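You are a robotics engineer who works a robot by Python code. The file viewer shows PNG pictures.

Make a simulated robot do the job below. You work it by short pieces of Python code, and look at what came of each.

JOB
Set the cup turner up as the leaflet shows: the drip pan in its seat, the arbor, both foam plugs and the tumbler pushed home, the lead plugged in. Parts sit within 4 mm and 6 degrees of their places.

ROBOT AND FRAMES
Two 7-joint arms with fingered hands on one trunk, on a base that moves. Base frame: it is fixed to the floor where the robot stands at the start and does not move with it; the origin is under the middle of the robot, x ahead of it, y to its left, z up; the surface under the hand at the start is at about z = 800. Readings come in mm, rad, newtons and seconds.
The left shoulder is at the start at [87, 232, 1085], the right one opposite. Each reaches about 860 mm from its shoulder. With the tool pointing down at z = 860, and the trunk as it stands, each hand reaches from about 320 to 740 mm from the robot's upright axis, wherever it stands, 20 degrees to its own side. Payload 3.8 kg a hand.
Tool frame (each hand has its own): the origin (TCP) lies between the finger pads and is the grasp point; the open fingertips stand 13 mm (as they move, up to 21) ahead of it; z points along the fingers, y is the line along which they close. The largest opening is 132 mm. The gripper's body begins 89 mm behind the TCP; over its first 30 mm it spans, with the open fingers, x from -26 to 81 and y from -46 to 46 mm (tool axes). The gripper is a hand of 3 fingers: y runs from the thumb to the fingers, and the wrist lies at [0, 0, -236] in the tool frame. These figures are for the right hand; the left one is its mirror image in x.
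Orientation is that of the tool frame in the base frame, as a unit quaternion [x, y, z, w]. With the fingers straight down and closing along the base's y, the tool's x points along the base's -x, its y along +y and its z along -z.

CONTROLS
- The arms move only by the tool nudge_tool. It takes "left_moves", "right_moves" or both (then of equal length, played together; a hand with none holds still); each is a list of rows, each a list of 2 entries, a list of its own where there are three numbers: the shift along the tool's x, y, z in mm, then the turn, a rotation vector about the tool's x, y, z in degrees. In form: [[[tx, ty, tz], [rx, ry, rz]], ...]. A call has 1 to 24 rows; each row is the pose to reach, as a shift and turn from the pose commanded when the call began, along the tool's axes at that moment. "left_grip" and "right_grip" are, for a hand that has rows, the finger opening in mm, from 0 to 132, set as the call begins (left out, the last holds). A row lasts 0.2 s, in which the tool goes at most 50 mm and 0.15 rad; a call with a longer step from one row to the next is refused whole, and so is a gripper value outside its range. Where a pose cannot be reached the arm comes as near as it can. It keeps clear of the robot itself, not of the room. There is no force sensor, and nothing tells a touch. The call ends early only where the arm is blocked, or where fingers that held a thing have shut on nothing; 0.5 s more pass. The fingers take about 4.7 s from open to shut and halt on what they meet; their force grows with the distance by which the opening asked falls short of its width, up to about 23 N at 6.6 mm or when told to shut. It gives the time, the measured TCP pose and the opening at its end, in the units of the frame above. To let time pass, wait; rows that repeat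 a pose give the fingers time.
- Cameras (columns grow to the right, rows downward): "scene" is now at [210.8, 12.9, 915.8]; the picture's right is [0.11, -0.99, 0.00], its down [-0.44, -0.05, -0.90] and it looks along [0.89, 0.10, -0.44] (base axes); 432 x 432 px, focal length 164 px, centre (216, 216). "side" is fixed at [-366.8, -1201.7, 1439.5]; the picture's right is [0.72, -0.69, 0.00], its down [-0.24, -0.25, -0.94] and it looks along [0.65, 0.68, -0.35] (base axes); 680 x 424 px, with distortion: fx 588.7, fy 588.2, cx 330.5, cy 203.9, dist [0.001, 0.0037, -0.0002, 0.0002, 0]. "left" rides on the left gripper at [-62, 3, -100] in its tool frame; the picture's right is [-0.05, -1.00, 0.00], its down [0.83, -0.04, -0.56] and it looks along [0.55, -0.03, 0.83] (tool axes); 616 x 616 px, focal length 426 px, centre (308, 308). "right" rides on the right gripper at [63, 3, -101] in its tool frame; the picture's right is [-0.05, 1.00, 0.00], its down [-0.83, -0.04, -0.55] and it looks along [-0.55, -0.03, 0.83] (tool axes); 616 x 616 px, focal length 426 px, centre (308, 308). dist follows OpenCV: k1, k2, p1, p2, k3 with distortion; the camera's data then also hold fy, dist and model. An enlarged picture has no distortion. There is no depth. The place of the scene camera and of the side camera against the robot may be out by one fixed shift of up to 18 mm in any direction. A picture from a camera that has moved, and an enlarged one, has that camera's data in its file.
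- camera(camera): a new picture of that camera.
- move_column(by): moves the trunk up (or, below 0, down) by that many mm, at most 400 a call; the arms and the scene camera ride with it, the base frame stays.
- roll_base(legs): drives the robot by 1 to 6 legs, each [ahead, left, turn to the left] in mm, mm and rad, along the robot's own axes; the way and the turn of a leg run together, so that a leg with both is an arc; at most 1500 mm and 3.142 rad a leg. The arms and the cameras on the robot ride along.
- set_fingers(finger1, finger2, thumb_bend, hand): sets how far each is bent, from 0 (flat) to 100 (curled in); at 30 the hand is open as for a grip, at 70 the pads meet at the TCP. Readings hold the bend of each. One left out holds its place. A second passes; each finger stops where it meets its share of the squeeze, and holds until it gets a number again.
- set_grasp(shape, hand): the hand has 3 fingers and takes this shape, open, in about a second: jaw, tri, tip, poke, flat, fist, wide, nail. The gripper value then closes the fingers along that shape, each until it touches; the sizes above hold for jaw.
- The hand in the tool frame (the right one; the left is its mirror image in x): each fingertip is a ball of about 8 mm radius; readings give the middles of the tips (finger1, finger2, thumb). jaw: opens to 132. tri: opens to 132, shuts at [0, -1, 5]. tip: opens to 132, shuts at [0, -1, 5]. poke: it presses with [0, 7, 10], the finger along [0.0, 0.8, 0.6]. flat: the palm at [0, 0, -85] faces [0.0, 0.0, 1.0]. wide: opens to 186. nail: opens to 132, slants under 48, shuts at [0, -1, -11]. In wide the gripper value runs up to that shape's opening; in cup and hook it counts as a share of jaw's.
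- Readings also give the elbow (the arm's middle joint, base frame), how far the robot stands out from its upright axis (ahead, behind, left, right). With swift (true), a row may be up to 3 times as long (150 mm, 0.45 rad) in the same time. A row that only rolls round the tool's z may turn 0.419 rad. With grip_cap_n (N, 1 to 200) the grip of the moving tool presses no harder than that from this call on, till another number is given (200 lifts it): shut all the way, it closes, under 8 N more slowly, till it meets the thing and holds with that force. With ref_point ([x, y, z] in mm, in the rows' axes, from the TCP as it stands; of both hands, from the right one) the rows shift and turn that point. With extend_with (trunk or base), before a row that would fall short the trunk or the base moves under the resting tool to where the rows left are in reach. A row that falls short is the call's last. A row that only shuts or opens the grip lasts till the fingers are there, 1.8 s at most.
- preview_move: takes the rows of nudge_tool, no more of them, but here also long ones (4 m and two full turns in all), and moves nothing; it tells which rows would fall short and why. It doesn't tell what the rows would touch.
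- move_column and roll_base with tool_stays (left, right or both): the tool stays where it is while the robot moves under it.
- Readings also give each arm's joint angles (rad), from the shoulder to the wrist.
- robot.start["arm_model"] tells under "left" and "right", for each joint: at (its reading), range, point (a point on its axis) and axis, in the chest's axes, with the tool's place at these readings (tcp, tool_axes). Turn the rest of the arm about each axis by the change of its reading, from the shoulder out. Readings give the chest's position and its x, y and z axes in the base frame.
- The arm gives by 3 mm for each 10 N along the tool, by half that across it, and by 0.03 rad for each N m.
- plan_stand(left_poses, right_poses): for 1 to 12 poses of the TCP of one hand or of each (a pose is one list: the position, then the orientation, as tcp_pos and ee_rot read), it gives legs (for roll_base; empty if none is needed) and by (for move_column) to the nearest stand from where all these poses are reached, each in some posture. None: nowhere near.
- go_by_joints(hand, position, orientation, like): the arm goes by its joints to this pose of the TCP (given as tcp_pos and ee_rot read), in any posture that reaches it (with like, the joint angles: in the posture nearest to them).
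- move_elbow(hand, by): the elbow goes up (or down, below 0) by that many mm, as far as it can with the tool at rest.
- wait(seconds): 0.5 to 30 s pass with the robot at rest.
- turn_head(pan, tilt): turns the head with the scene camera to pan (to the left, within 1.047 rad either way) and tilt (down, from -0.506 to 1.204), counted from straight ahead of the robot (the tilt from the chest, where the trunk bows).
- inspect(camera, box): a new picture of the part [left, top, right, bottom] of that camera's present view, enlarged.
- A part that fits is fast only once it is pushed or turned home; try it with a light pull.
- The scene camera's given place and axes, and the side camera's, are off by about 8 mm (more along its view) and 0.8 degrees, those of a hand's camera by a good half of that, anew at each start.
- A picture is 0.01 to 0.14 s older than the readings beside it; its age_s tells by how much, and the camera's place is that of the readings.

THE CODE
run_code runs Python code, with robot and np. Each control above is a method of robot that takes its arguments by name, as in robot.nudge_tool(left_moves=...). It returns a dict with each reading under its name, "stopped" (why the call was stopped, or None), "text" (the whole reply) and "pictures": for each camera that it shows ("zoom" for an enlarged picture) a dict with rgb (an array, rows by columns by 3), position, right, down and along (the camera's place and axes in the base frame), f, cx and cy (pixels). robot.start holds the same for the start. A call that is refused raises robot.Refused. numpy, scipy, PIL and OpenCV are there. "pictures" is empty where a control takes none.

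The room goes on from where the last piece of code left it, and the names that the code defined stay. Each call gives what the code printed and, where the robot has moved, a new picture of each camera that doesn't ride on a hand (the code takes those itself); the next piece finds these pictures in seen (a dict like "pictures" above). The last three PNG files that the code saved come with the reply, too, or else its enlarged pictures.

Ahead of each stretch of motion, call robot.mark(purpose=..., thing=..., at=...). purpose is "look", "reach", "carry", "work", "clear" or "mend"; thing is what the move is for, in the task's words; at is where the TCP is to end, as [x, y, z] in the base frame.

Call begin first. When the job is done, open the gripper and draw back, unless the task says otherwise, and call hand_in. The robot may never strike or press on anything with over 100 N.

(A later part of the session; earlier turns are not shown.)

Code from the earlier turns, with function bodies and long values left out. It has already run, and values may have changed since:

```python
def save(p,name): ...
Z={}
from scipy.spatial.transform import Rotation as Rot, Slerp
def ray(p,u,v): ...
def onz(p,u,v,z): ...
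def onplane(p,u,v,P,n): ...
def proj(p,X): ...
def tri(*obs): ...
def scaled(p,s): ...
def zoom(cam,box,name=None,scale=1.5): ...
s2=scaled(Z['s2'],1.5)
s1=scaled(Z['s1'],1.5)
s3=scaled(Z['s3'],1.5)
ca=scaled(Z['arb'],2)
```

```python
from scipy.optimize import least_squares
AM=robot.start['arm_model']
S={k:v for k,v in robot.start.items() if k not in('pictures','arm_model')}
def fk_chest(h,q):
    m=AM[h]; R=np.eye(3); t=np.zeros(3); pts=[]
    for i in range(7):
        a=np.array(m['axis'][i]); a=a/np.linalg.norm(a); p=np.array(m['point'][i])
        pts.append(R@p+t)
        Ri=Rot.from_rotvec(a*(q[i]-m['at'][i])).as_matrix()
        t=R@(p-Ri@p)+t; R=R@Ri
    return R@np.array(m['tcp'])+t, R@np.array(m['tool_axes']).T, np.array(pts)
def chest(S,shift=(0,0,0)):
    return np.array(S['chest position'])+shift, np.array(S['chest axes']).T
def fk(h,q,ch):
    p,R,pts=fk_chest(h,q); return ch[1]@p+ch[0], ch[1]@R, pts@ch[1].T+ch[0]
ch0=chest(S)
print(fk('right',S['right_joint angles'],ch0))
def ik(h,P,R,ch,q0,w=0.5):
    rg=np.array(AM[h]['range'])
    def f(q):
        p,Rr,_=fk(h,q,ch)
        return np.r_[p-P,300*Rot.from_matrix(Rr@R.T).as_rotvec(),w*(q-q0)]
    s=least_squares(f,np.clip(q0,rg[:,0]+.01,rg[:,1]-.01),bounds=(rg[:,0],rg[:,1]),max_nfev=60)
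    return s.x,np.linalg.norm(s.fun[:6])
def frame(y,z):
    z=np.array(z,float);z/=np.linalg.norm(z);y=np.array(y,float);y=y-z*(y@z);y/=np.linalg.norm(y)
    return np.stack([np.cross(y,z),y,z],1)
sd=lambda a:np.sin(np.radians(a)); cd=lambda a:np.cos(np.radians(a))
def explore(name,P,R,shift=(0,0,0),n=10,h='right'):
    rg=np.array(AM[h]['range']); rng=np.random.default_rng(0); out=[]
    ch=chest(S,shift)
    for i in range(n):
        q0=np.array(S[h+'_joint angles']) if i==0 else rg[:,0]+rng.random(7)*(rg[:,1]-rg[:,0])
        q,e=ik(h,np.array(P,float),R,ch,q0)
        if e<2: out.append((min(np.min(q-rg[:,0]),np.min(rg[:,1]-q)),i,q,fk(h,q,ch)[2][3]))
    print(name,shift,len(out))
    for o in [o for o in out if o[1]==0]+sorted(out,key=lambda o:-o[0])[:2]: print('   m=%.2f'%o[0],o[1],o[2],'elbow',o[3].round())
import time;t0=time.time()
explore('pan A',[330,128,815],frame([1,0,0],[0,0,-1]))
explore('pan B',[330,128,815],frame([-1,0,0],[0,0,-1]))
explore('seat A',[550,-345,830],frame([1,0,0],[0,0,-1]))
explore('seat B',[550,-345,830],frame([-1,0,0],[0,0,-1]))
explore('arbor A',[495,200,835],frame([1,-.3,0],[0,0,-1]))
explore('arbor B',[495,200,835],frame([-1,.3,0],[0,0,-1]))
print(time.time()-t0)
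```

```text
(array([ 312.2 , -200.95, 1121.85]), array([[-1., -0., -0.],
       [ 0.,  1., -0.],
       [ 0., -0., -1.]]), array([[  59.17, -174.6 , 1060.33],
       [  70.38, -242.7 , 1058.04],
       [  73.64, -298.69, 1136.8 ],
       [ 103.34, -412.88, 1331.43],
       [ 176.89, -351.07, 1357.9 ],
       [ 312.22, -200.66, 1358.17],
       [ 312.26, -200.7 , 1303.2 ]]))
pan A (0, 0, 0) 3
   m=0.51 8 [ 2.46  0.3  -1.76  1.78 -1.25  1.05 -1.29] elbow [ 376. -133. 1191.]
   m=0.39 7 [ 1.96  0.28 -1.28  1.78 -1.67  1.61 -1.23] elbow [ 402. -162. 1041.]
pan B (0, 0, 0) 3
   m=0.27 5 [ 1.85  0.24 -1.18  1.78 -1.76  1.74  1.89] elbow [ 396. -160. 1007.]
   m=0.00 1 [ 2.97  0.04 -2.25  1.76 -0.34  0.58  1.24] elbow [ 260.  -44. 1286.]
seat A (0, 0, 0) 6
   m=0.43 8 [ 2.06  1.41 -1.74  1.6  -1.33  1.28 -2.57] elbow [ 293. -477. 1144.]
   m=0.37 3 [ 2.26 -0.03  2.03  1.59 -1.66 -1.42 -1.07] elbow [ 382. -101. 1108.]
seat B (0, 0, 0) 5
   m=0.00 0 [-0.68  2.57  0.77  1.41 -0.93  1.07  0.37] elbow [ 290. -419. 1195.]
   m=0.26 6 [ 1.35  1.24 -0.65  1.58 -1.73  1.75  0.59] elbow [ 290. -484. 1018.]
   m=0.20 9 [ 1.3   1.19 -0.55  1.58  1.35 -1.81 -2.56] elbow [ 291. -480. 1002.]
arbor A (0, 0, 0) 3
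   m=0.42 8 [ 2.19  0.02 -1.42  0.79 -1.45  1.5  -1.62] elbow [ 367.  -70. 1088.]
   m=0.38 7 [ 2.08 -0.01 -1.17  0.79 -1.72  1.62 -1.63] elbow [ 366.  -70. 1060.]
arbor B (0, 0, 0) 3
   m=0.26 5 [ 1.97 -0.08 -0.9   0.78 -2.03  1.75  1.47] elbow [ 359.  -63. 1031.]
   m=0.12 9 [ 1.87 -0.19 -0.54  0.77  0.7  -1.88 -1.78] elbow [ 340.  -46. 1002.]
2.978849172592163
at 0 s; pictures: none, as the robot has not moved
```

```python
Z['r_full']=scaled(robot.camera(camera='right')['pictures']['right'],1.5); Z['r_full']['cam']='right'
Z['r_jug']=zoom('right',[0,60,280,340],'l1.png')
Z['r_plug']=zoom('right',[316,20,616,320],'l2.png')
Z['s_arb']=zoom('side',[160,183,256,243],'l3.png')
```

```text
at 0 s; pictures: l1.png, l2.png, l3.png
```

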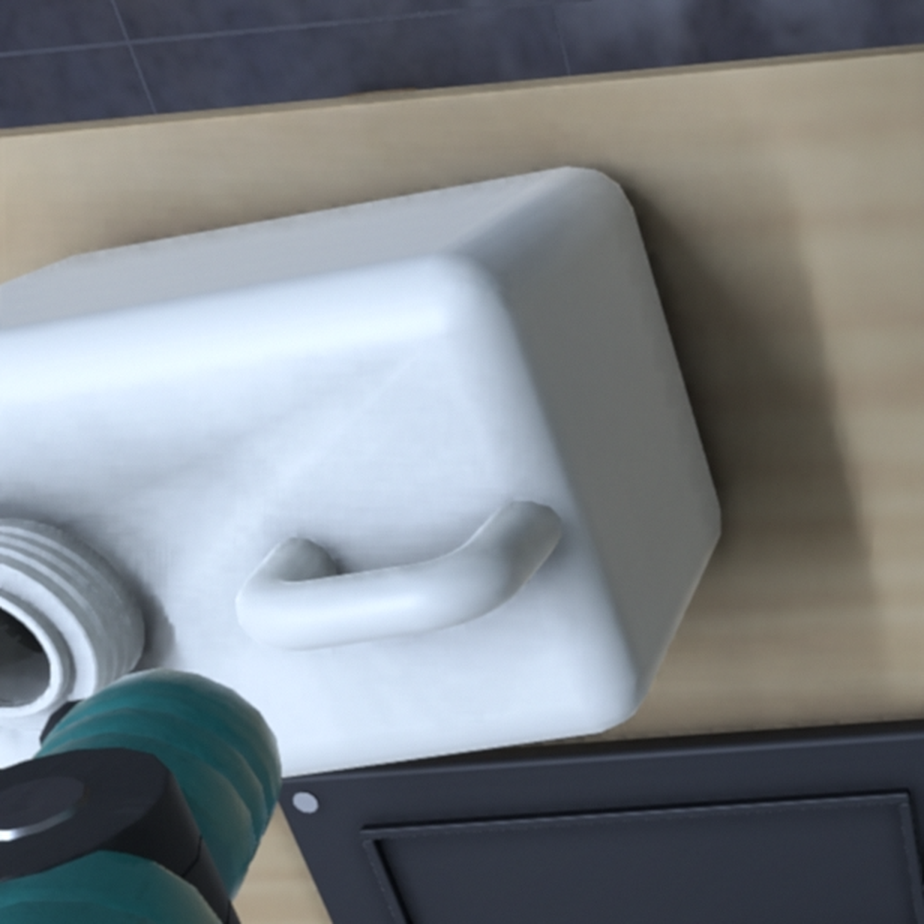

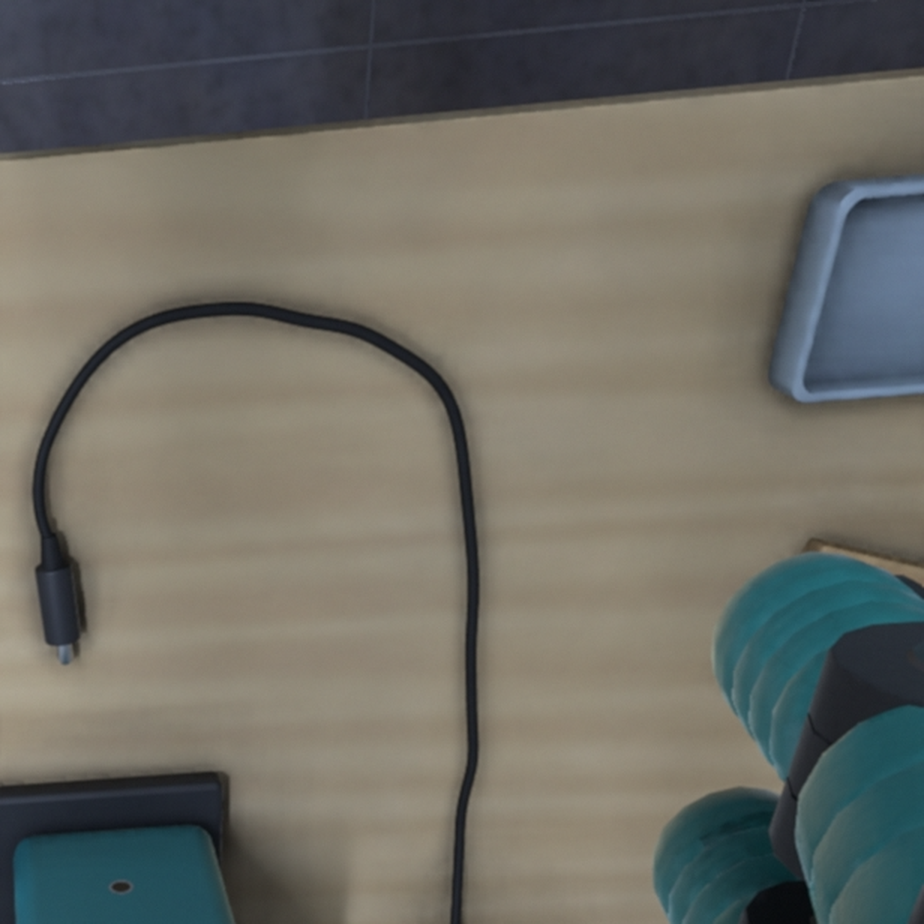

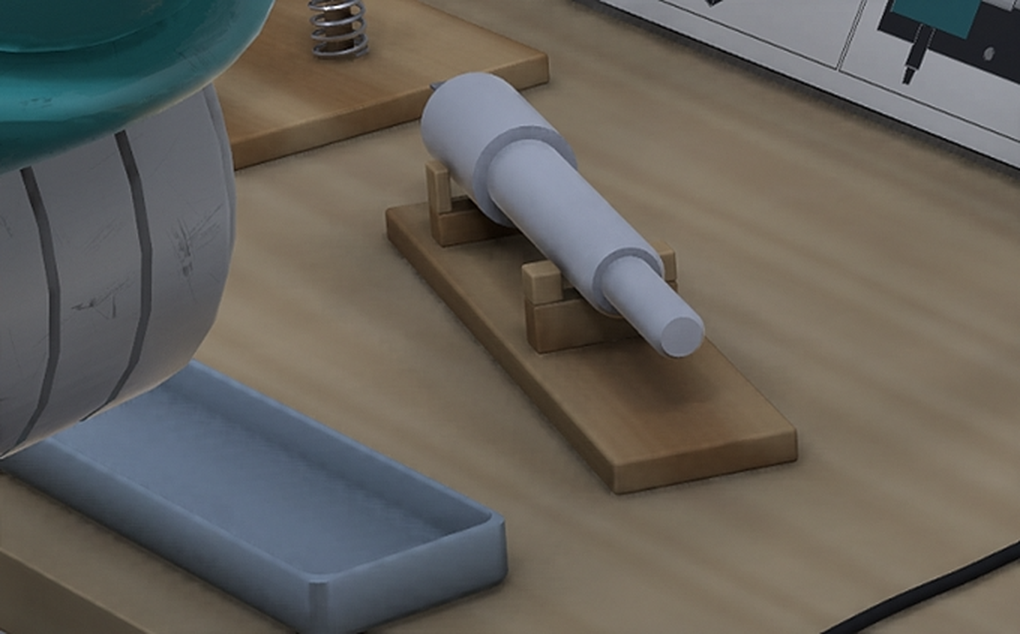

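```python
for k,p in dict(s1=s1,s2=s2,s3=s3).items(): p['cam']='side'; Z[k]=p
ca['cam']='scene'; Z['arb']=ca
CAL={c:np.zeros(6) for c in['left','right','scene','side']}; CAL['sshift']=np.zeros(3)
def camR(p):
    if '_R' not in p:
        M=np.stack([p['right'],p['down'],p['along']],1); U,_,Vt=np.linalg.svd(M); p['_R']=U@Vt
    return p['_R']
def C(p,cal=None):
    if isinstance(p,str): p=Z[p]
    cal=cal or CAL; c=cal[p['cam']]; R=camR(p); q=dict(p)
    q['position']=np.array(p['position'])+R@c[:3]+(cal['sshift'] if p['cam']=='scene' else 0)
    R2=R@Rot.from_rotvec(np.radians(c[3:])).as_matrix(); q['right'],q['down'],q['along']=R2.T; q['_R']=R2
    return q
OBS={
'jack':[('r_mot',394,221),('c_mot',387,441)],
'screw1':[('r_mot',135,134),('c_mot',591,617)],
'screw2':[('r_base',61,362),('s_seat',479.5,427)],
'screw3':[('r_base',131,523.5),('s_seat',710,306.5)],
'ps1':[('r_mot',727,451),('c_tum',490,699)],
'ytop':[('r_mot',447.5,837),('c_tum',677,538),('s_mot',772.5,364)],
'ttop':[('r_tum',699,755),('s2',413,58)],
'coup':[('r_mot',122,472),('s_mot',483,441)],
'atip':[('arb',738,431),('s_arb',681,337)],
'b1':[('arb',752,594),('s_arb',615,464),('r_plug',812,543)],
'b1b':[('arb',752,631),('s_arb',616,494)],
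'b2':[('arb',856,512),('s_arb',798,429)],
'b3':[('arb',52,474),('s_arb',385,209)],
'pan1':[('l_pan',814,348),('c_pan',773,517),('s_arb',316,584),('r_plug',841,184)],
'pan2':[('l_pan',836,75),('c_pan',817,387),('s_arb',508,516),('r_plug',790,404)],
'pan3':[('l_pan',54,52),('c_pan',228,368)],
'pan4':[('l_pan',89,327),('c_pan',0,481)],
'leafc':[('r_tum',781,65),('c_tum',36,681),('s_mot',65,359)],
'leafd':[('r_mot',143,550),('s_mot',746,614)],
'txt1':[('r_mot',500,322),('c_mot',358,261),('s_mot',165,370)],
}
ZFIX={'b1b':800}
SAME=[('screw1','screw2'),('screw2','screw3'),('pan1','pan2'),('pan2','pan3'),('pan3','pan4'),('b1','b2'),('b2','b3'),('leafc','leafd')]
LM={}
def BA(verbose=True):
    names=list(OBS); cams=['left','right','scene','side']
    x0=np.r_[np.concatenate([CAL[c] for c in cams]),CAL['sshift'],np.concatenate([LM[n] if n in LM else tri(*[(C(k),u,v) for k,u,v in OBS[n]])[0] for n in names])]
    def un(x):
        cal={c:x[6*i:6*i+6] for i,c in enumerate(cams)}; cal['sshift']=x[24:27]
        return cal,{n:x[27+3*i:30+3*i] for i,n in enumerate(names)}
    def f(x,rep=False):
        cal,L=un(x); r=[]; cc={}
        for n in names:
            s=''
            for k,u,v in OBS[n]:
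                if k not in cc: cc[k]=C(k,cal)
                p=cc[k]; d=(L[n]-p['position'])@p['along']
                e=(proj(p,L[n])-[u,v])*d/p['f']; r+=list(e/(0.3+d*0.0005)); s+=' %s:%.1f'%(k,np.linalg.norm(e))
            if rep: print(n,L[n].round(1),s)
        for n,z in ZFIX.items(): r.append((L[n][2]-z)/1.0)
        for a,b in SAME: r.append((L[a][2]-L[b][2])/0.2)
        for c in ['left','right']: r+=list(cal[c]/[3,3,4,.3,.3,.3])
        r+=list(cal['scene']/[5,5,8,.5,.5,.5])+list(cal['side']/[10,10,12,.5,.5,.5])+list(cal['sshift']/8)
        return np.array(r)
    s=least_squares(f,x0,loss='soft_l1',f_scale=2); cal,L=un(s.x); CAL.update(cal); LM.update(L)
    if verbose: f(s.x,True)
    print(CAL,s.cost)
BA()
print('jug handle',tri((C('r_jug'),370,605),(C('s_mot'),265,470)))
print('jug bottom',onz(C('r_jug'),620,155,803),onz(C('r_jug'),727,545,803),onz(C('s2'),447,625,800),onz(C('s2'),568,552,800),onz(C('s2'),247,533,800)))
print('jug top',tri((C('r_jug'),470,270),(C('s2'),252,355)),tri((C('r_jug'),628,720),(C('s_mot'),355,520)))
print('table edge',onz(C('r_plug'),0,160,800),onz(C('r_plug'),920,79,800),onz(C('r_jug'),0,137,800))
print('pink',onz(C('s3'),693,462,800))
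```

```text
Traceback (most recent call last):
  File "code11", line 65
    print('jug bottom',onz(C('r_jug'),620,155,803),onz(C('r_jug'),727,545,803),onz(C('s2'),447,625,800),onz(C('s2'),568,552,800),onz(C('s2'),247,533,800)))
                                                                                                                                                          ^
SyntaxError: unmatched ')'
at 0 s; pictures: none, as the robot has not moved
```

```python
for k,p in dict(s1=s1,s2=s2,s3=s3).items(): p['cam']='side'; Z[k]=p
ca['cam']='scene'; Z['arb']=ca
CAL={c:np.zeros(6) for c in['left','right','scene','side']}; CAL['sshift']=np.zeros(3)
def camR(p):
    if '_R' not in p:
        M=np.stack([p['right'],p['down'],p['along']],1); U,_,Vt=np.linalg.svd(M); p['_R']=U@Vt
    return p['_R']
def C(p,cal=None):
    if isinstance(p,str): p=Z[p]
    cal=cal or CAL; c=cal[p['cam']]; R=camR(p); q=dict(p)
    q['position']=np.array(p['position'])+R@c[:3]+(cal['sshift'] if p['cam']=='scene' else 0)
    R2=R@Rot.from_rotvec(np.radians(c[3:])).as_matrix(); q['right'],q['down'],q['along']=R2.T; q['_R']=R2
    return q
OBS={
'jack':[('r_mot',394,221),('c_mot',387,441)],
'screw1':[('r_mot',135,134),('c_mot',591,617)],
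'screw2':[('r_base',61,362),('s_seat',479.5,427)],
'screw3':[('r_base',131,523.5),('s_seat',710,306.5)],
'ps1':[('r_mot',727,451),('c_tum',490,699)],
'ytop':[('r_mot',447.5,837),('c_tum',677,538),('s_mot',772.5,364)],
'ttop':[('r_tum',699,755),('s2',413,58)],
'coup':[('r_mot',122,472),('s_mot',483,441)],
'atip':[('arb',738,431),('s_arb',681,337)],
'b1':[('arb',752,594),('s_arb',615,464),('r_plug',812,543)],
'b1b':[('arb',752,631),('s_arb',616,494)],
'b2':[('arb',856,512),('s_arb',798,429)],
'b3':[('arb',52,474),('s_arb',385,209)],
'pan1':[('l_pan',814,348),('c_pan',773,517),('s_arb',316,584),('r_plug',841,184)],
'pan2':[('l_pan',836,75),('c_pan',817,387),('s_arb',508,516),('r_plug',790,404)],
'pan3':[('l_pan',54,52),('c_pan',228,368)],
'pan4':[('l_pan',89,327),('c_pan',0,481)],
'leafc':[('r_tum',781,65),('c_tum',36,681),('s_mot',65,359)],
'leafd':[('r_mot',143,550),('s_mot',746,614)],
'txt1':[('r_mot',496,322),('c_mot',360,261),('s_mot',165,370)],
}
ZFIX={'b1b':800}
SAME=[('screw1','screw2'),('screw2','screw3'),('pan1','pan2'),('pan2','pan3'),('pan3','pan4'),('b1','b2'),('b2','b3'),('leafc','leafd')]
LM={}
def BA(verbose=True):
    names=list(OBS); cams=['left','right','scene','side']
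    x0=np.r_[np.concatenate([CAL[c] for c in cams]),CAL['sshift'],np.concatenate([LM[n] if n in LM else tri(*[(C(k),u,v) for k,u,v in OBS[n]])[0] for n in names])]
    def un(x):
        cal={c:x[6*i:6*i+6] for i,c in enumerate(cams)}; cal['sshift']=x[24:27]
        return cal,{n:x[27+3*i:30+3*i] for i,n in enumerate(names)}
    def f(x,rep=False):
        cal,L=un(x); r=[]; cc={}
        for n in names:
            s=''
            for k,u,v in OBS[n]:
                if k not in cc: cc[k]=C(k,cal)
                p=cc[k]; d=(L[n]-p['position'])@p['along']
                e=(proj(p,L[n])-[u,v])*d/p['f']; r+=list(e/(0.3+d*0.0005)); s+=' %s:%.1f'%(k,np.linalg.norm(e))
            if rep: print(n,L[n].round(1),s)
        for n,z in ZFIX.items(): r.append((L[n][2]-z)/1.0)
        for a,b in SAME: r.append((L[a][2]-L[b][2])/0.2)
        for c in ['left','right']: r+=list(cal[c]/[3,3,4,.3,.3,.3])
        r+=list(cal['scene']/[5,5,8,.5,.5,.5])+list(cal['side']/[10,10,12,.5,.5,.5])+list(cal['sshift']/8)
        return np.array(r)
    s=least_squares(f,x0,loss='soft_l1',f_scale=2); cal,L=un(s.x); CAL.update(cal); LM.update(L)
    if verbose: f(s.x,True)
    print(CAL,s.cost)
BA()
print('jug handle',tri((C('r_jug'),370,605),(C('s_mot'),265,470)))
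print('jug bottom',onz(C('r_jug'),620,155,803),onz(C('r_jug'),727,545,803),onz(C('s2'),447,625,800),onz(C('s2'),568,552,800),onz(C('s2'),247,533,800))
print('jug top',tri((C('r_jug'),470,270),(C('s2'),252,355)),tri((C('r_jug'),628,720),(C('s_mot'),355,520)))
print('table edge',onz(C('r_plug'),0,160,800),onz(C('r_plug'),920,79,800),onz(C('r_jug'),0,137,800))
print('pink',onz(C('s3'),693,462,800))
```

```text
jack [ 499.7 -158.7  854.2]  r_mot:0.2 c_mot:0.1
screw1 [ 499.  -217.4  812.7]  r_mot:0.0 c_mot:0.1
screw2 [ 505.3 -454.1  812.7]  r_base:0.1 s_seat:0.2
screw3 [ 594.7 -451.5  812.7]  r_base:0.1 s_seat:0.2
ps1 [614.1 -61.9 804.7]  r_mot:0.4 c_tum:0.3
ytop [ 742.2 -138.2  828.7]  r_mot:0.1 c_tum:0.2 s_mot:0.2
ttop [737.1   5.  955.3]  r_tum:0.1 s2:0.4
coup [ 543.3 -222.1  884.7]  r_mot:0.1 s_mot:0.6
atip [437.4  76.5 834.4]  arb:0.0 s_arb:0.2
b1 [409.5  67.5 808.8]  arb:0.7 s_arb:0.7 r_plug:1.4
b1b [410.2  69.1 800.2]  arb:0.0 s_arb:0.3
b2 [457.6  55.8 808.8]  arb:0.0 s_arb:0.1
b3 [465.4 270.4 808.8]  arb:0.0 s_arb:0.1
pan1 [305.3  38.  818. ]  l_pan:0.4 c_pan:0.2 s_arb:0.6 r_plug:0.7
pan2 [361.6  40.2 817.9]  l_pan:0.4 c_pan:0.3 s_arb:0.5 r_plug:1.1
pan3 [355.8 217.8 817.9]  l_pan:0.3 c_pan:0.2
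pan4 [300.8 215.9 817.9]  l_pan:0.4 c_pan:0.3
leafc [627.5  66.  803.4]  r_tum:0.3 c_tum:0.2 s_mot:0.9
leafd [ 643.5 -224.4  803.4]  r_mot:0.1 s_mot:0.4
txt1 [ 499.3 -141.6  893.5]  r_mot:0.1 c_mot:0.1 s_mot:0.1
{'left': array([-0.05, -0.74, -0.55,  0.08,  0.11, -0.09]), 'right': array([1.19, 0.23, 1.55, 0.01, 0.14, 0.15]), 'scene': array([ 2.45,  3.06, -4.96, -0.28,  0.21,  0.39]), 'side': array([-2.53,  7.13, -6.09, -0.36, -0.27, -0.11]), 'sshift': array([-7.55, -7.64, -4.87])} 14.386096407011493
jug handle (array([ 369.7 , -333.16,  958.22]), [1.1, 1.1])
jug bottom [ 309.67 -305.21  803.  ] [ 422.86 -295.04  803.  ] [ 331.18 -463.42  800.  ] [ 441.55 -453.92  800.  ] [ 314.22 -301.72  800.  ]
jug top (array([ 314.63, -309.59,  922.23]), [2.0, 2.0]) (array([ 423.21, -301.08,  918.79]), [3.2, 3.2])
table edge [ 288.47 -189.64  800.  ] [282.3   61.92 800.  ] [ 296.81 -472.69  800.  ]
pink [ 580.04 -670.39  800.  ]
at 0 s; pictures: none, as the robot has not moved
```

```python
yaw=1.55
ax=np.array([-sd(yaw),cd(yaw),0]); ex=np.array([cd(yaw),sd(yaw),0]); up=np.array([0,0,1.])
def RA(th): return frame(ex,ax*cd(th)-up*sd(th))
def RP(th,yw):
    e=np.array([cd(yw),sd(yw),0]); return frame(np.cross(up,e),e*sd(th)-up*cd(th))
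cp=LM['coup']
keys=[('pan',[331,128,815],RA(90)),('seat',[547,-338,828],RA(90)),('arb',[468,195,835],frame([1,-.27,0],[0,0,-1])),('arb in',cp-80*ax,RA(90)),
('yel',[742,-138,820],RP(35,0)),('yel pre',cp-220*ax,RA(35)),('yel in',cp-65*ax,RA(35)),
('pink',[580,-670,820],RP(35,-40)),('tum',[737,5,885],RP(45,20)),('tum up',[737,5,1040],RP(45,20)),('tum pre',cp-290*ax,RA(45)),('tum in',cp-120*ax,RA(45)),
('lead',[425,-172,815],RP(0,0)),('lead in',[485,-159,865],RP(0,0))]
rg=np.array(AM['right']['range'])
qn=np.array([1.9,0.9,-1.3,1.5,-1.3,1.2,-1.3])
for sh in [(0,0,0),(0,-130,0),(0,-220,0)]:
    print(sh)
    for n,P,R in keys:
        ch=chest(S,sh); q,e=ik('right',np.array(P,float),R,ch,qn)
        print('  %-8s e=%.1f m=%.2f'%(n,e,min(np.min(q-rg[:,0]),np.min(rg[:,1]-q))),q,fk('right',q,ch)[2][3].round())
```

```text
(0, 0, 0)
  pan      e=0.0 m=0.63 [ 2.16  0.32 -1.48  1.78 -1.51  1.38 -1.26] [ 402. -158. 1105.]
  seat     e=0.0 m=0.46 [ 1.82  1.41 -1.39  1.62 -1.45  1.41 -2.55] [ 291. -486. 1110.]
  arb      e=0.0 m=0.49 [ 2.2   0.09 -1.46  0.99 -1.42  1.46 -1.52] [ 377.  -88. 1098.]
  arb in   e=0.0 m=0.47 [ 1.92  1.38 -1.34  1.65 -1.41  1.54 -2.46] [ 301. -474. 1127.]
  yel      e=28.2 m=0.00 [ 2.46  0.61 -2.57  1.42 -1.84  0.37 -3.  ] [ 388. -244. 1202.]
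  yel pre  e=43.8 m=0.00 [ 1.06  1.09  0.21  0.98 -1.38  2.01 -3.  ] [ 259. -489.  957.]
  yel in   e=0.0 m=0.00 [ 1.16  1.32 -0.55  1.3  -0.82  1.46 -3.  ] [ 253. -509. 1010.]
  pink     e=53.1 m=0.00 [ 2.29  1.62 -2.57  1.48 -2.24  0.48 -3.  ] [ 227. -515. 1160.]
  tum      e=11.8 m=0.00 [ 2.59  0.43 -2.57  1.37 -1.94  0.19 -3.  ] [ 372. -182. 1229.]
  tum up   e=58.4 m=0.00 [ 2.85  0.55 -2.57  1.53 -1.91  0.22 -3.  ] [ 321. -205. 1308.]
  tum pre  e=77.0 m=0.00 [ 1.04  1.19  0.19  1.02 -1.48  2.01 -3.  ] [ 245. -506.  979.]
  tum in   e=0.0 m=0.00 [ 1.2   1.34 -0.5   1.23 -0.99  1.6  -3.  ] [ 254. -511. 1022.]
  lead     e=48.8 m=0.00 [ 2.75  0.88 -2.57  2.31 -1.61  0.55 -3.  ] [ 328. -316. 1284.]
  lead in  e=89.2 m=0.00 [ 2.62  1.03 -2.22  2.22 -1.57  0.9  -3.  ] [ 333. -357. 1254.]
(0, -130, 0)
  pan      e=0.0 m=0.31 [ 2.24 -0.09 -1.45  1.17 -1.44  1.41 -1.45] [ 345. -168. 1094.]
  seat     e=0.0 m=0.58 [ 1.91  1.16 -1.42  1.67 -1.48  1.43 -2.24] [ 347. -557. 1104.]
  arb      e=41.8 m=0.00 [ 2.32 -0.4  -1.56  0.21 -1.22  1.43 -1.8 ] [ 272.  -97. 1077.]
  arb in   e=0.0 m=0.47 [ 2.01  1.11 -1.37  1.65 -1.42  1.54 -2.17] [ 359. -536. 1126.]
  yel      e=37.5 m=0.00 [ 2.49  0.3  -2.57  1.26 -1.58  0.42 -3.  ] [ 382. -277. 1186.]
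  yel pre  e=0.0 m=0.00 [ 1.12  1.25 -0.38  1.2  -0.93  1.6  -3.  ] [ 257. -632.  990.]
  yel in   e=0.0 m=0.25 [ 1.29  1.23 -0.7   1.56 -0.9   1.18 -2.75] [ 284. -616. 1004.]
  pink     e=13.5 m=0.00 [ 2.47  1.55 -2.57  1.74 -2.11  0.74 -3.  ] [ 241. -628. 1187.]
  tum      e=35.3 m=0.00 [ 2.57  0.14 -2.57  1.15 -1.71  0.25 -3.  ] [ 356. -222. 1196.]
  tum up   e=74.8 m=0.00 [ 2.85  0.25 -2.57  1.32 -1.66  0.23 -3.  ] [ 313. -241. 1284.]
  tum pre  e=1.3 m=0.00 [ 1.15  1.04  0.11  1.06 -1.51  2.01 -3.  ] [ 282. -601.  957.]
  tum in   e=0.0 m=0.23 [ 1.41  1.35 -0.84  1.54 -0.92  1.26 -2.77] [ 277. -628. 1045.]
  lead     e=23.8 m=0.00 [ 2.09  0.84 -1.56  2.06 -1.57  1.33 -3.  ] [ 396. -456. 1123.]
  lead in  e=60.0 m=0.00 [ 2.07  0.79 -1.37  1.93 -1.57  1.51 -3.  ] [ 400. -443. 1116.]
(0, -220, 0)
  pan      e=17.5 m=0.00 [ 2.39 -0.4  -1.57  0.61 -1.19  1.36 -1.71] [ 266. -184. 1094.]
  seat     e=0.0 m=0.57 [ 1.98  0.95 -1.44  1.61 -1.48  1.44 -2.08] [ 383. -586. 1102.]
  arb      e=103.1 m=0.00 [ 2.35 -0.4  -1.57  0.32 -1.21  1.28 -1.69] [ 270. -186. 1084.]
  arb in   e=0.0 m=0.47 [ 2.08  0.88 -1.39  1.55 -1.42  1.54 -2.04] [ 391. -558. 1126.]
  yel      e=53.8 m=0.00 [ 2.43  0.18 -2.42  1.09 -1.57  0.56 -3.  ] [ 377. -330. 1157.]
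  yel pre  e=0.0 m=0.12 [ 1.23  1.29 -0.64  1.44 -0.84  1.32 -2.89] [ 268. -719. 1009.]
  yel in   e=0.0 m=0.45 [ 1.4   1.09 -0.79  1.63 -1.05  1.06 -2.55] [ 320. -669.  992.]
  pink     e=0.0 m=0.00 [ 2.08  1.57 -1.93  1.88 -2.13  1.07 -3.  ] [ 250. -726. 1148.]
  tum      e=62.8 m=0.00 [ 2.54 -0.04 -2.57  0.96 -1.61  0.3  -3.  ] [ 340. -267. 1163.]
  tum up   e=96.9 m=0.00 [ 2.8   0.09 -2.52  1.14 -1.57  0.29 -3.  ] [ 308. -286. 1253.]
  tum pre  e=0.0 m=0.03 [ 1.37  1.41 -0.83  1.35 -0.84  1.4  -2.97] [ 261. -730. 1054.]
  tum in   e=0.0 m=0.46 [ 1.5   1.21 -0.89  1.63 -1.05  1.15 -2.55] [ 312. -687. 1033.]
  lead     e=15.1 m=0.00 [ 2.06  0.58 -1.45  1.81 -1.57  1.43 -3.  ] [ 411. -468. 1094.]
  lead in  e=53.0 m=0.00 [ 2.1   0.56 -1.35  1.7  -1.57  1.52 -3.  ] [ 411. -458. 1108.]
at 0 s; pictures: none, as the robot has not moved
```

```python
a0=LM['atip']
a1=tri((C('arb'),566,411),(C('s_arb'),630,284));a2=tri((C('arb'),266,376),(C('s_arb'),527,177));print(a0,a1,a2)
ad=(LM['b3']-LM['b1']);ad/=np.linalg.norm(ad);print(ad,(a2[0]-a0)/np.linalg.norm(a2[0]-a0))
an=np.cross(ad,up)
print(np.linalg.norm(a1[0]-a0),np.linalg.norm(a2[0]-a0))
for u,v in [(120,360),(65,355)]: print((onplane(C('arb'),u,v,a0,an)-a0)@ad)
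for u,v1,v2 in[(660,390,455),(340,339,432),(200,312,427),(64,337,374)]: print('dia',onplane(C('arb'),u,v1,a0,an)[2]-onplane(C('arb'),u,v2,a0,an)[2])
p=C('r_mot');print('yellow',np.linalg.norm(onz(p,364,838,828.7)-onz(p,531,835,828.7)),np.linalg.norm(onz(p,411,838,828.7)-onz(p,485,836,828.7)))
p=C('r_tum');print('tum',np.linalg.norm(onz(p,587,760,953)-onz(p,809,735,953)))
p=C('s3');pk=onz(p,693,462,800);d=(pk-p['position'])@p['along'];print('pink dia',118*d/p['f'],'h',onplane(p,697,405,pk,np.array([.87,.49,0])))
p=C('r_mot');print('coupling',onz(p,120,470,885),onz(p,246,470,885),156*((cp-p['position'])@p['along'])/p['f'])
print('motor top',onplane(C('c_mot'),470,108,LM['jack']+[4,0,0],ex))
p=C('r_base');print('seat outer',[onz(p,u,v,817) for u,v in[(107,385),(557,355),(577,477),(154,505)]])
print('lead',[onz(p,u,v,806) for u,v in[(727,178),(724,160),(715,92),(712,65)]], np.linalg.norm(onz(p,703,125,806)-onz(p,735,122,806)))
print('leaflet',tri((C('r_base'),612,774),(C('s_mot'),884,314)))
```

```text
[437.36  76.52 834.36] (array([450.57, 120.45, 833.3 ]), [0.6, 0.6]) (array([476.04, 210.67, 832.61]), [0.8, 0.8])
[0.27 0.96 0.  ] [ 0.28  0.96 -0.01]
45.877334139053175 139.61872542918152
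191.20379529303455
213.11603554703706
dia 15.009104613961199
dia 24.037191227021367
dia 31.372778282095965
dia 10.674487677572756
yellow 50.43601249293912 22.339648668468115
tum 58.41638347540306
pink dia 53.167080542678185 h [ 579.54 -669.51  829.13]
coupling [ 542.62 -222.5   885.  ] [ 544.15 -194.37  885.  ] 34.91664645254952
motor top [ 503.7  -157.77  923.28]
seat outer [array([ 514.89, -435.79,  817.  ]), array([ 510.11, -245.43,  817.  ]), array([ 574.89, -242.71,  817.  ]), array([ 580.68, -435.03,  817.  ])]
lead [array([ 439.68, -173.5 ,  806.  ]), array([ 432.17, -174.54,  806.  ]), array([ 405.08, -177.45,  806.  ]), array([ 394.84, -178.34,  806.  ])] 12.033134114769325
leaflet (array([ 688.94, -233.25,  886.54]), [1.0, 1.0])
at 0 s; pictures: none, as the robot has not moved
```

```python
def RB(th): return frame(-ex,ax*cd(th)-up*sd(th))
def RPB(th,yw):
    e=np.array([cd(yw),sd(yw),0]); return frame(-np.cross(up,e),e*sd(th)-up*cd(th))
keys=[('pan',[331,128,820],RB(90)),('pan up',[331,100,960],RB(90)),('seat up',[547,-338,960],RB(90)),('seat',[547,-338,830],RB(90)),('arb',[472,195,840],frame([-1,.28,0],[0,0,-1])),('arb pre',cp-110*ax,RB(90)),('arb in',cp-65*ax,RB(90)),
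('yel',[742,-138,822],RPB(50,-35)),('yel up',[720,-120,960],RPB(50,-35)),('yel pre',cp-225*ax,RB(50)),('yel in',cp-65*ax,RB(50)),
('pink',[580,-670,822],RPB(45,-20)),('tum',[737,5,885],RPB(70,15)),('tum up',[737,5,1020],RPB(70,15)),('tum pre',cp-290*ax,RB(70)),('tum in',cp-120*ax,RB(70)),
('lead',[418,-176,815],RP(0,0)),('lead in',[485,-159,865],RP(0,0))]
qn=np.array([1.6,0.9,-1.,1.5,-1.4,1.4,0.6])
for sh in [(0,0,0),(0,-100,0)]:
    print(sh)
    for n,P,R in keys:
        ch=chest(S,sh); q,e=ik('right',np.array(P,float),R,ch,qn)
        print('  %-8s e=%.1f m=%.2f'%(n,e,min(np.min(q-rg[:,0]),np.min(rg[:,1]-q))),q,fk('right',q,ch)[2][3].round())
def pl(P,R): return [float(x) for x in P]+[float(x) for x in Rot.from_matrix(R).as_quat()]
for n,P,R in keys:
    r=robot.plan_stand(right_poses=[pl(P,R)]); print(n,r['text'].replace('\n',' | '))
```

```text
(0, 0, 0)
  pan      e=0.0 m=0.35 [ 1.94  0.27 -1.25  1.78 -1.69  1.65  1.88] [ 401. -162. 1035.]
  pan up   e=0.0 m=0.34 [ 2.26  0.44 -1.16  1.82 -1.31  1.67  1.87] [ 399. -189. 1159.]
  seat up  e=0.0 m=0.18 [ 1.81  1.38 -0.96  1.54 -1.46  1.83  0.59] [ 296. -480. 1117.]
  seat     e=0.0 m=0.45 [ 1.58  1.36 -1.04  1.62 -1.56  1.55  0.6 ] [ 289. -490. 1071.]
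  arb      e=0.0 m=0.40 [ 2.09  0.06 -1.24  0.97 -1.64  1.6   1.62] [ 377.  -88. 1069.]
  arb pre  e=0.0 m=0.34 [ 1.67  1.37 -1.    1.61 -1.51  1.67  0.62] [ 292. -487. 1091.]
  arb in   e=0.0 m=0.33 [ 1.71  1.3  -1.02  1.66 -1.52  1.68  0.74] [ 311. -470. 1087.]
  yel      e=0.0 m=0.53 [ 1.98  0.57 -1.63  1.14 -2.33  1.39  0.26] [ 411. -254. 1062.]
  yel up   e=0.0 m=0.42 [ 2.18  0.66 -1.53  1.29 -2.2   1.59  0.16] [ 405. -263. 1137.]
  yel pre  e=0.0 m=0.22 [ 1.39  1.37 -0.72  0.83 -1.02  1.78 -0.16] [ 271. -503. 1051.]
  yel in   e=0.0 m=0.54 [ 1.28  1.37 -0.62  1.43 -1.03  1.46  0.31] [ 260. -509. 1035.]
  pink     e=0.0 m=0.75 [ 1.22  1.82 -1.27  1.41 -1.68  0.34 -0.99] [ 162. -548. 1120.]
  tum      e=7.0 m=0.00 [ 2.39  0.54 -2.31  1.53 -2.86  0.8   0.81] [ 396. -220. 1179.]
  tum up   e=0.0 m=0.22 [ 2.04  0.82 -1.37  1.62 -2.65  1.   -0.18] [ 398. -324. 1111.]
  tum pre  e=0.0 m=0.28 [ 1.53  1.44 -0.89  0.86 -1.26  1.73 -0.18] [ 269. -505. 1081.]
  tum in   e=0.0 m=0.45 [ 1.47  1.44 -0.82  1.47 -1.24  1.55  0.38] [ 264. -508. 1074.]
  lead     e=0.0 m=0.09 [ 1.59  1.21 -1.06  2.19 -1.64  1.59  2.91] [ 322. -459. 1048.]
  lead in  e=0.0 m=0.23 [ 1.77  1.11 -1.08  1.91 -1.54  1.66  2.77] [ 351. -425. 1073.]
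(0, -100, 0)
  pan      e=0.0 m=0.38 [ 2.06 -0.02 -1.27  1.34 -1.67  1.6   1.76] [ 365. -169. 1050.]
  pan up   e=0.0 m=0.31 [ 2.33  0.14 -1.17  1.41 -1.37  1.69  1.78] [ 370. -193. 1154.]
  seat up  e=0.0 m=0.17 [ 1.9   1.2  -1.01  1.6  -1.46  1.83  0.84] [ 339. -537. 1116.]
  seat     e=0.0 m=0.41 [ 1.67  1.18 -1.07  1.67 -1.6   1.6   0.85] [ 333. -547. 1059.]
  arb      e=24.3 m=0.02 [ 2.3  -0.38 -1.46  0.19 -1.33  1.49  1.31] [ 278.  -72. 1079.]
  arb pre  e=0.0 m=0.31 [ 1.76  1.19 -1.04  1.67 -1.54  1.7   0.86] [ 337. -542. 1083.]
  arb in   e=0.0 m=0.30 [ 1.81  1.09 -1.07  1.66 -1.55  1.7   0.96] [ 357. -516. 1081.]
  yel      e=0.0 m=0.64 [ 2.04  0.24 -1.68  0.77 -2.23  1.36  0.21] [ 399. -247. 1052.]
  yel up   e=0.0 m=0.44 [ 2.25  0.34 -1.58  0.94 -2.12  1.57  0.13] [ 398. -259. 1134.]
  yel pre  e=0.0 m=0.43 [ 1.27  1.38 -0.6   1.25 -1.01  1.58  0.15] [ 256. -612. 1039.]
  yel in   e=0.0 m=0.70 [ 1.4   1.27 -0.75  1.6  -1.1   1.31  0.55] [ 291. -586. 1031.]
  pink     e=0.0 m=0.61 [ 1.27  1.84 -1.25  1.75 -2.25  0.54 -0.34] [ 160. -647. 1128.]
  tum      e=0.0 m=0.00 [ 2.01  0.45 -1.65  1.3  -2.86  0.94  0.18] [ 411. -312. 1063.]
  tum up   e=0.0 m=0.26 [ 2.17  0.55 -1.49  1.37 -2.61  1.01 -0.09] [ 408. -327. 1128.]
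  tum pre  e=0.0 m=0.41 [ 1.49  1.48 -0.87  1.27 -1.21  1.6   0.16] [ 256. -613. 1083.]
  tum in   e=0.0 m=0.52 [ 1.58  1.32 -0.89  1.61 -1.3   1.49  0.65] [ 299. -582. 1068.]
  lead     e=0.0 m=0.00 [ 2.58  0.81 -2.2   2.06 -1.22  0.81  3.  ] [ 359. -393. 1248.]
  lead in  e=0.0 m=0.10 [ 2.14  0.9  -1.5   1.79 -1.39  1.42  2.91] [ 388. -439. 1142.]
pan legs: [] | by: 0.0
pan up legs: [] | by: 0.0
seat up legs: [] | by: 0.0
seat legs: [] | by: 0.0
arb legs: [[75.0, 75.0, 0.0]] | by: 0.0
arb pre legs: [] | by: 0.0
arb in legs: [] | by: 0.0
yel legs: [[75.0, 0.0, 0.0]] | by: 0.0
yel up legs: [[75.0, 0.0, 0.0]] | by: 0.0
yel pre legs: [[75.0, -75.0, 0.0]] | by: 0.0
yel in legs: [[0.0, -75.0, 0.0]] | by: 0.0
pink legs: [[75.0, 0.0, 0.0]] | by: 0.0
tum legs: [] | by: 0.0
tum up legs: [] | by: 0.0
tum pre legs: [[75.0, -75.0, 0.0]] | by: 0.0
tum in legs: [[75.0, 0.0, 0.0]] | by: 0.0
lead legs: [] | by: 0.0
lead in legs: [] | by: 0.0
at 0 s; pictures: scene, side
```

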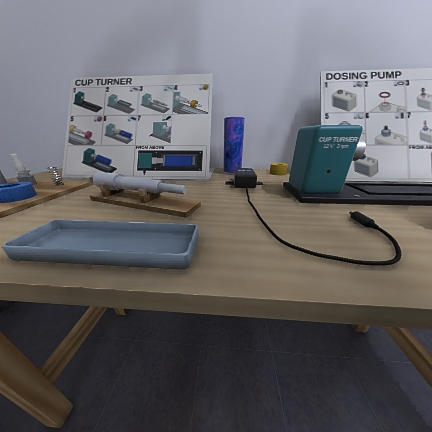

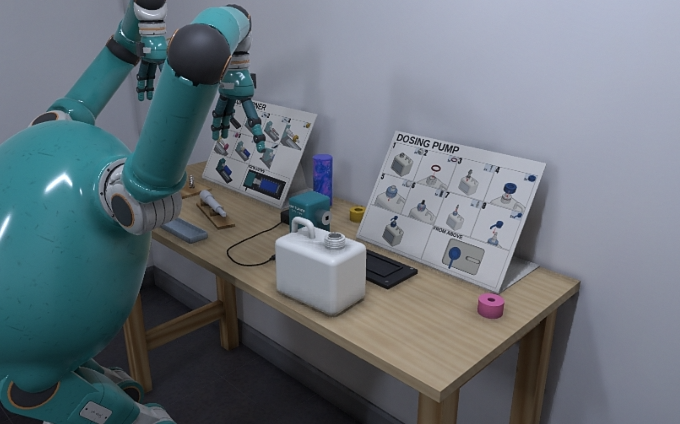

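```python
CMD={h:(np.array(S[h+'_tcp_pos']),Rot.from_quat(S[h+'_ee_rot']).as_matrix()) for h in('left','right')}
def rel(h,P,R):
    P0,R0=CMD[h]; return [[float(x) for x in R0.T@(np.array(P,float)-P0)],[float(x) for x in Rot.from_matrix(R0.T@R).as_rotvec(degrees=True)]]
def prev(right=None,left=None):
    kw={}
    if right: kw['right_moves']=[rel('right',*w) for w in right]
    if left: kw['left_moves']=[rel('left',*w) for w in left]
    try:
        r=robot.preview_move(**kw); print(r['text'])
    except robot.Refused as e: print('refused',e)
K={n:(np.array(P,float),R) for n,P,R in keys}
Lpark=(np.array([300,430,1170.]),CMD['left'][1])
prev([K['pan up'],K['pan']],[Lpark,Lpark])
prev([K['pan up'],K['pan'],K['pan up'],K['seat up'],K['seat']],[Lpark]*5)
prev([K['pan up'],K['arb']],[Lpark]*2)
prev([K['yel up'],K['yel'],K['yel up'],K['yel pre'],K['yel in']],[Lpark]*5)
```

```text
left hand would fall short: row 1, 2 (row 1: joint 1, 6 at its end (1 is at the shoulder); short by 176.0 mm and 0.0 rad; another posture of the arm reaches the last pose; with extend_with the robot looks for a place from which the rows are in reach)
right hand would fall short: row 1, 2 (row 1: joint 2 at its end (1 is at the shoulder); short by 238.0 mm and 1.117 rad; another posture of the arm reaches the last pose; with extend_with the robot looks for a place from which the rows are in reach)
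left fingertips at the last pose, as now bent (base frame): [[311.0, 505.0, 1164.0], [287.0, 505.0, 1164.0], [299.0, 356.0, 1165.0]]
right fingertips at the last pose, as now bent (base frame): [[256.0, 114.0, 814.0], [256.0, 138.0, 814.0], [405.0, 130.0, 815.0]]
left hand would fall short: row 1, 2, 3, 4, 5 (row 1: joint 1, 6 at its end (1 is at the shoulder); short by 176.0 mm and 0.0 rad; another posture of the arm reaches the last pose; with extend_with the robot looks for a place from which the rows are in reach)
right hand would fall short: row 1, 2, 3, 4 (row 1: joint 2 at its end (1 is at the shoulder); short by 238.0 mm and 1.117 rad; another posture of the arm reaches the last pose; with extend_with the robot looks for a place from which the rows are in reach)
left fingertips at the last pose, as now bent (base frame): [[311.0, 505.0, 1164.0], [287.0, 505.0, 1164.0], [299.0, 356.0, 1165.0]]
right fingertips at the last pose, as now bent (base frame): [[473.0, -352.0, 824.0], [473.0, -328.0, 824.0], [622.0, -335.0, 825.0]]
left hand would fall short: row 1, 2 (row 1: joint 1, 6 at its end (1 is at the shoulder); short by 176.0 mm and 0.0 rad; another posture of the arm reaches the last pose; with extend_with the robot looks for a place from which the rows are in reach)
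right hand would fall short: row 1, 2 (row 1: joint 2 at its end (1 is at the shoulder); short by 238.0 mm and 1.117 rad; another posture of the arm reaches the last pose; with extend_with the robot looks for a place from which the rows are in reach)
left fingertips at the last pose, as now bent (base frame): [[311.0, 505.0, 1164.0], [287.0, 505.0, 1164.0], [299.0, 356.0, 1165.0]]
right fingertips at the last pose, as now bent (base frame): [[396.0, 203.0, 834.0], [403.0, 226.0, 834.0], [543.0, 175.0, 835.0]]
left hand would fall short: row 1, 2, 3, 4, 5 (row 1: joint 1, 6 at its end (1 is at the shoulder); short by 177.0 mm and 0.0 rad; another posture of the arm reaches the last pose; with extend_with the robot looks for a place from which the rows are in reach)
right hand would fall short: row 1, 2, 3, 4 (row 1: joint 2 at its end (1 is at the shoulder); short by 366.0 mm and 2.129 rad; another posture of the arm reaches the last pose; with extend_with the robot looks for a place from which the rows are in reach)
left fingertips at the last pose, as now bent (base frame): [[311.0, 505.0, 1164.0], [287.0, 505.0, 1164.0], [299.0, 356.0, 1165.0]]
right fingertips at the last pose, as now bent (base frame): [[471.0, -295.0, 873.0], [471.0, -276.0, 888.0], [620.0, -282.0, 881.0]]
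at 0 s; pictures: scene, side
```

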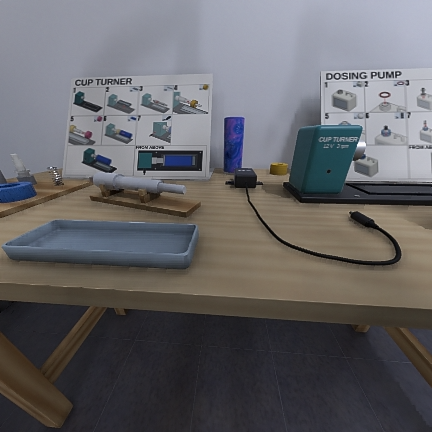

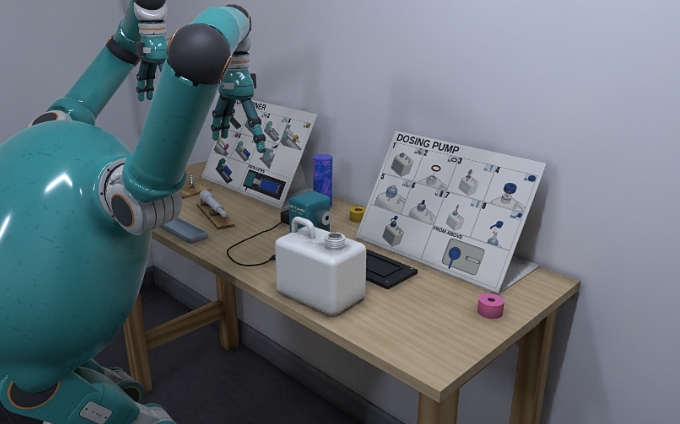

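```python
ql0=np.array(S['left_joint angles']); qr0=np.array(S['right_joint angles'])
RL=Rot.from_rotvec([0,0,55],degrees=True).as_matrix()@RP(25,0)
PL=np.array([290,480,1120.])
ql,e=ik('left',PL,RL,ch0,np.array([2.0,1.5,-1.1,1.9,-1.0,1.5,0.25])); print(ql,e)
for t in np.linspace(0,1,6):
    p,R,pts=fk('left',ql0+(ql-ql0)*t,ch0); print(p.round(),R[:,2],pts[3].round())
Rpan=RB(90)
Ph=np.array([335,120,950.])
qr,e=ik('right',Ph,Rpan,ch0,np.array([2.2,0.45,-1.2,1.8,-1.3,1.6,1.87])); print(qr,e)
for t in np.linspace(0,1,11):
    p,R,pts=fk('right',qr0+(qr-qr0)*t,ch0); print(p.round(),R[:,2],pts[3].round(),pts[5].round())
```

```text
[ 2.04  2.3  -0.79  2.19 -1.27  2.01 -0.2 ] 0.001049492447361228
[ 290.   90. 1170.] [-0.  0. -1.] [ 334.  347. 1260.]
[ 336.  157. 1162.] [ 0.09 -0.06 -0.99] [ 301.  423. 1235.]
[ 363.  236. 1150.] [ 0.18 -0.06 -0.98] [ 247.  483. 1211.]
[ 365.  321. 1136.] [ 0.26  0.03 -0.97] [ 177.  523. 1192.]
[ 340.  405. 1124.] [ 0.28  0.17 -0.94] [  97.  540. 1181.]
[ 290.  480. 1120.] [ 0.24  0.35 -0.91] [  14.  532. 1179.]
[ 2.28  0.39 -1.21  1.75 -1.32  1.64  1.85] 0.0001738492900169823
[ 312. -201. 1122.] [-0. -0. -1.] [ 103. -413. 1331.] [ 312. -201. 1358.]
[ 335. -245. 1134.] [ 0.08  0.18 -0.98] [  95. -472. 1286.] [ 316. -287. 1366.]
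[ 358. -274. 1127.] [ 0.12  0.34 -0.93] [ 107. -515. 1230.] [ 330. -355. 1347.]
[ 385. -280. 1106.] [ 0.11  0.48 -0.87] [ 140. -539. 1172.] [ 360. -392. 1312.]
[ 413. -257. 1080.] [ 0.05  0.57 -0.82] [ 189. -539. 1123.] [ 401. -392. 1274.]
[ 434. -207. 1056.] [-0.04  0.61 -0.79] [ 249. -517. 1088.] [ 445. -352. 1242.]
[ 443. -138. 1037.] [-0.14  0.59 -0.79] [ 309. -473. 1072.] [ 477. -278. 1224.]
[ 434.  -60. 1021.] [-0.22  0.51 -0.83] [ 360. -411. 1076.] [ 486. -179. 1218.]
[ 407.   15. 1004.] [-0.24  0.36 -0.9 ] [ 395. -336. 1095.] [ 463.  -71. 1216.]
[371.  77. 980.] [-0.17  0.19 -0.97] [ 408. -254. 1126.] [ 410.   33. 1209.]
[335. 120. 950.] [-0. -0. -1.] [ 396. -171. 1159.] [ 335.  120. 1186.]
at 0 s; pictures: none, as the robot has not moved
```

```python
def upd(r,show=True):
    global S
    S.update({k:v for k,v in r.items() if k not in('pictures',)})
    if show:
        print('t',S['clock'],'stopped',r.get('stopped'),'R',S['right_tcp_pos'],'w',S['right_gripper_width'],'q',S['right_joint angles'],'elb',S['right_elbow'],'chest',S['chest position'],'base',S['robot x, y, heading'])
def pose(h='right'): return np.array(S[h+'_tcp_pos']),Rot.from_quat(S[h+'_ee_rot']).as_matrix()
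def gbj(h,P,R,like):
    r=robot.go_by_joints(hand=h,position=[float(x) for x in P],orientation=[float(x) for x in Rot.from_matrix(R).as_quat()],like=[float(x) for x in like])
    upd(r); CMD[h]=(np.array(P,float),R); return r
def mark(p,t,at): robot.mark(purpose=p,thing=t,at=[round(float(x),1) for x in at])
RL=RP(20,85); PL=np.array([380,430,1100.])
ql,e=ik('left',PL,RL,ch0,np.array([2.0,1.5,-1.1,1.9,-1.0,1.5,0.25])); print(ql,e)
for t in np.linspace(0,1,6):
    p,R,pts=fk('left',ql0+(ql-ql0)*t,ch0); print(p.round(),R[:,2],pts[3].round())
if e<1:
    mark('clear','the way to the drip pan and the arbor',PL)
    r=gbj('left',PL,RL,ql); print(r['text'])
    def snap(cam,key,name=None,s=1.5):
        p=scaled(robot.camera(camera=cam)['pictures'][cam],s); p['cam']=cam; p['tcp']=pose(); Z[key]=p
        if name: save(p,name)
        return p
    snap('left','l_park','l1.png')
```

```text
[ 2.97  1.79 -1.98  1.98 -1.37  2.01  0.55] 32.743074974786104
[ 290.   90. 1170.] [-0.  0. -1.] [ 334.  347. 1260.]
[ 341.  134. 1162.] [ 0.11  0.08 -0.99] [ 302.  386. 1272.]
[ 381.  197. 1156.] [ 0.17  0.17 -0.97] [ 267.  425. 1273.]
[ 405.  273. 1144.] [ 0.17  0.24 -0.95] [ 231.  461. 1263.]
[ 411.  351. 1119.] [ 0.13  0.3  -0.95] [ 196.  494. 1242.]
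[ 402.  422. 1080.] [ 0.06  0.32 -0.95] [ 164.  520. 1210.]
at 0 s; pictures: none, as the robot has not moved
```

```python
def snap(cam,key,name=None,s=1.5):
    p=scaled(robot.camera(camera=cam)['pictures'][cam],s); p['cam']=cam; p['tcp']=pose(); Z[key]=p
    if name: save(p,name)
    return p
def zm(cam,key,box,name=None,s=None):
    p=zoom(cam,box,name,s or (2 if cam=='scene' else 1.5)); p['tcp']=pose(); Z[key]=p; return p
RL=RP(25,70); PL=np.array([385,440,1040.])
ql,e=ik('left',PL,RL,ch0,np.array([1.9,1.5,-1.4,1.9,-1.3,1.3,0.25])); print(ql,e)
for t in np.linspace(0,1,6):
    p,R,pts=fk('left',ql0+(ql-ql0)*t,ch0); print(p.round(),R[:,2],pts[3].round())
if e<1:
    mark('clear','the way to the drip pan and the arbor',PL)
    r=gbj('left',PL,RL,ql); print(r['text'])
    snap('left','l_park','l1.png')
```

```text
[ 2.12  1.94 -1.15  2.2  -1.48  1.96  0.34] 0.0007948887892103111
[ 290.   90. 1170.] [-0.  0. -1.] [ 334.  347. 1260.]
[ 345.  140. 1146.] [ 0.08 -0.   -1.  ] [ 315.  403. 1238.]
[ 385.  204. 1119.] [ 0.15  0.05 -0.99] [ 284.  451. 1218.]
[ 407.  279. 1091.] [ 0.19  0.14 -0.97] [ 242.  492. 1199.]
[ 407.  360. 1063.] [ 0.19  0.26 -0.95] [ 192.  521. 1185.]
[ 385.  440. 1040.] [ 0.14  0.4  -0.91] [ 136.  538. 1176.]
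t 2.5 stopped None R [313.5, -200.0, 1121.9] w 132.0 q [0.569, 2.56, 0.553, 1.991, -0.471, 1.569, 2.409] elb [104.5, -415.4, 1332.0] chest [41.9, 1.2, 1070.4] base [3.5, -5.1, 0.005]
clock: 2.5
left_tcp_pos: [385.3, 438.9, 1040.1]
left_ee_rot: [-0.56, 0.8, 0.126, 0.177]
left_gripper_width: 131.9
left_shape: jaw
left_bend: [30.0, 30.0, 30.0]
left_fingertips: [[-11.6, 74.8, 4.3], [11.8, 74.1, 4.7], [0.3, -75.5, 3.8]]
left_joint angles: [2.005, 1.941, -1.038, 2.197, -1.473, 1.962, 0.344]
left_elbow: [134.9, 536.5, 1175.6]
right_tcp_pos: [313.5, -200.0, 1121.9]
right_ee_rot: [0.001, 1.0, 0.0, 0.001]
right_gripper_width: 132.0
right_shape: jaw
right_bend: [30.0, 30.0, 30.0]
right_fingertips: [[11.6, 74.1, 5.1], [-11.3, 73.4, 4.9], [0.5, -75.5, 4.3]]
right_joint angles: [0.569, 2.56, 0.553, 1.991, -0.471, 1.569, 2.409]
right_elbow: [104.5, -415.4, 1332.0]
trunk travel left (down, up): [-370.0, 112.0]
robot x, y, heading: [3.5, -5.1, 0.005]
stands out: [470.0, 280.0, 613.0, 489.0]
chest position: [41.9, 1.2, 1070.4]
chest axes: [[0.8894, 0.0, -0.4572], [0.0, 1.0, 0.0], [0.4572, 0.0, 0.8894]]
head pan, tilt: [0.11, 0.454]
at 3 s; pictures: scene, side, l1.png
```

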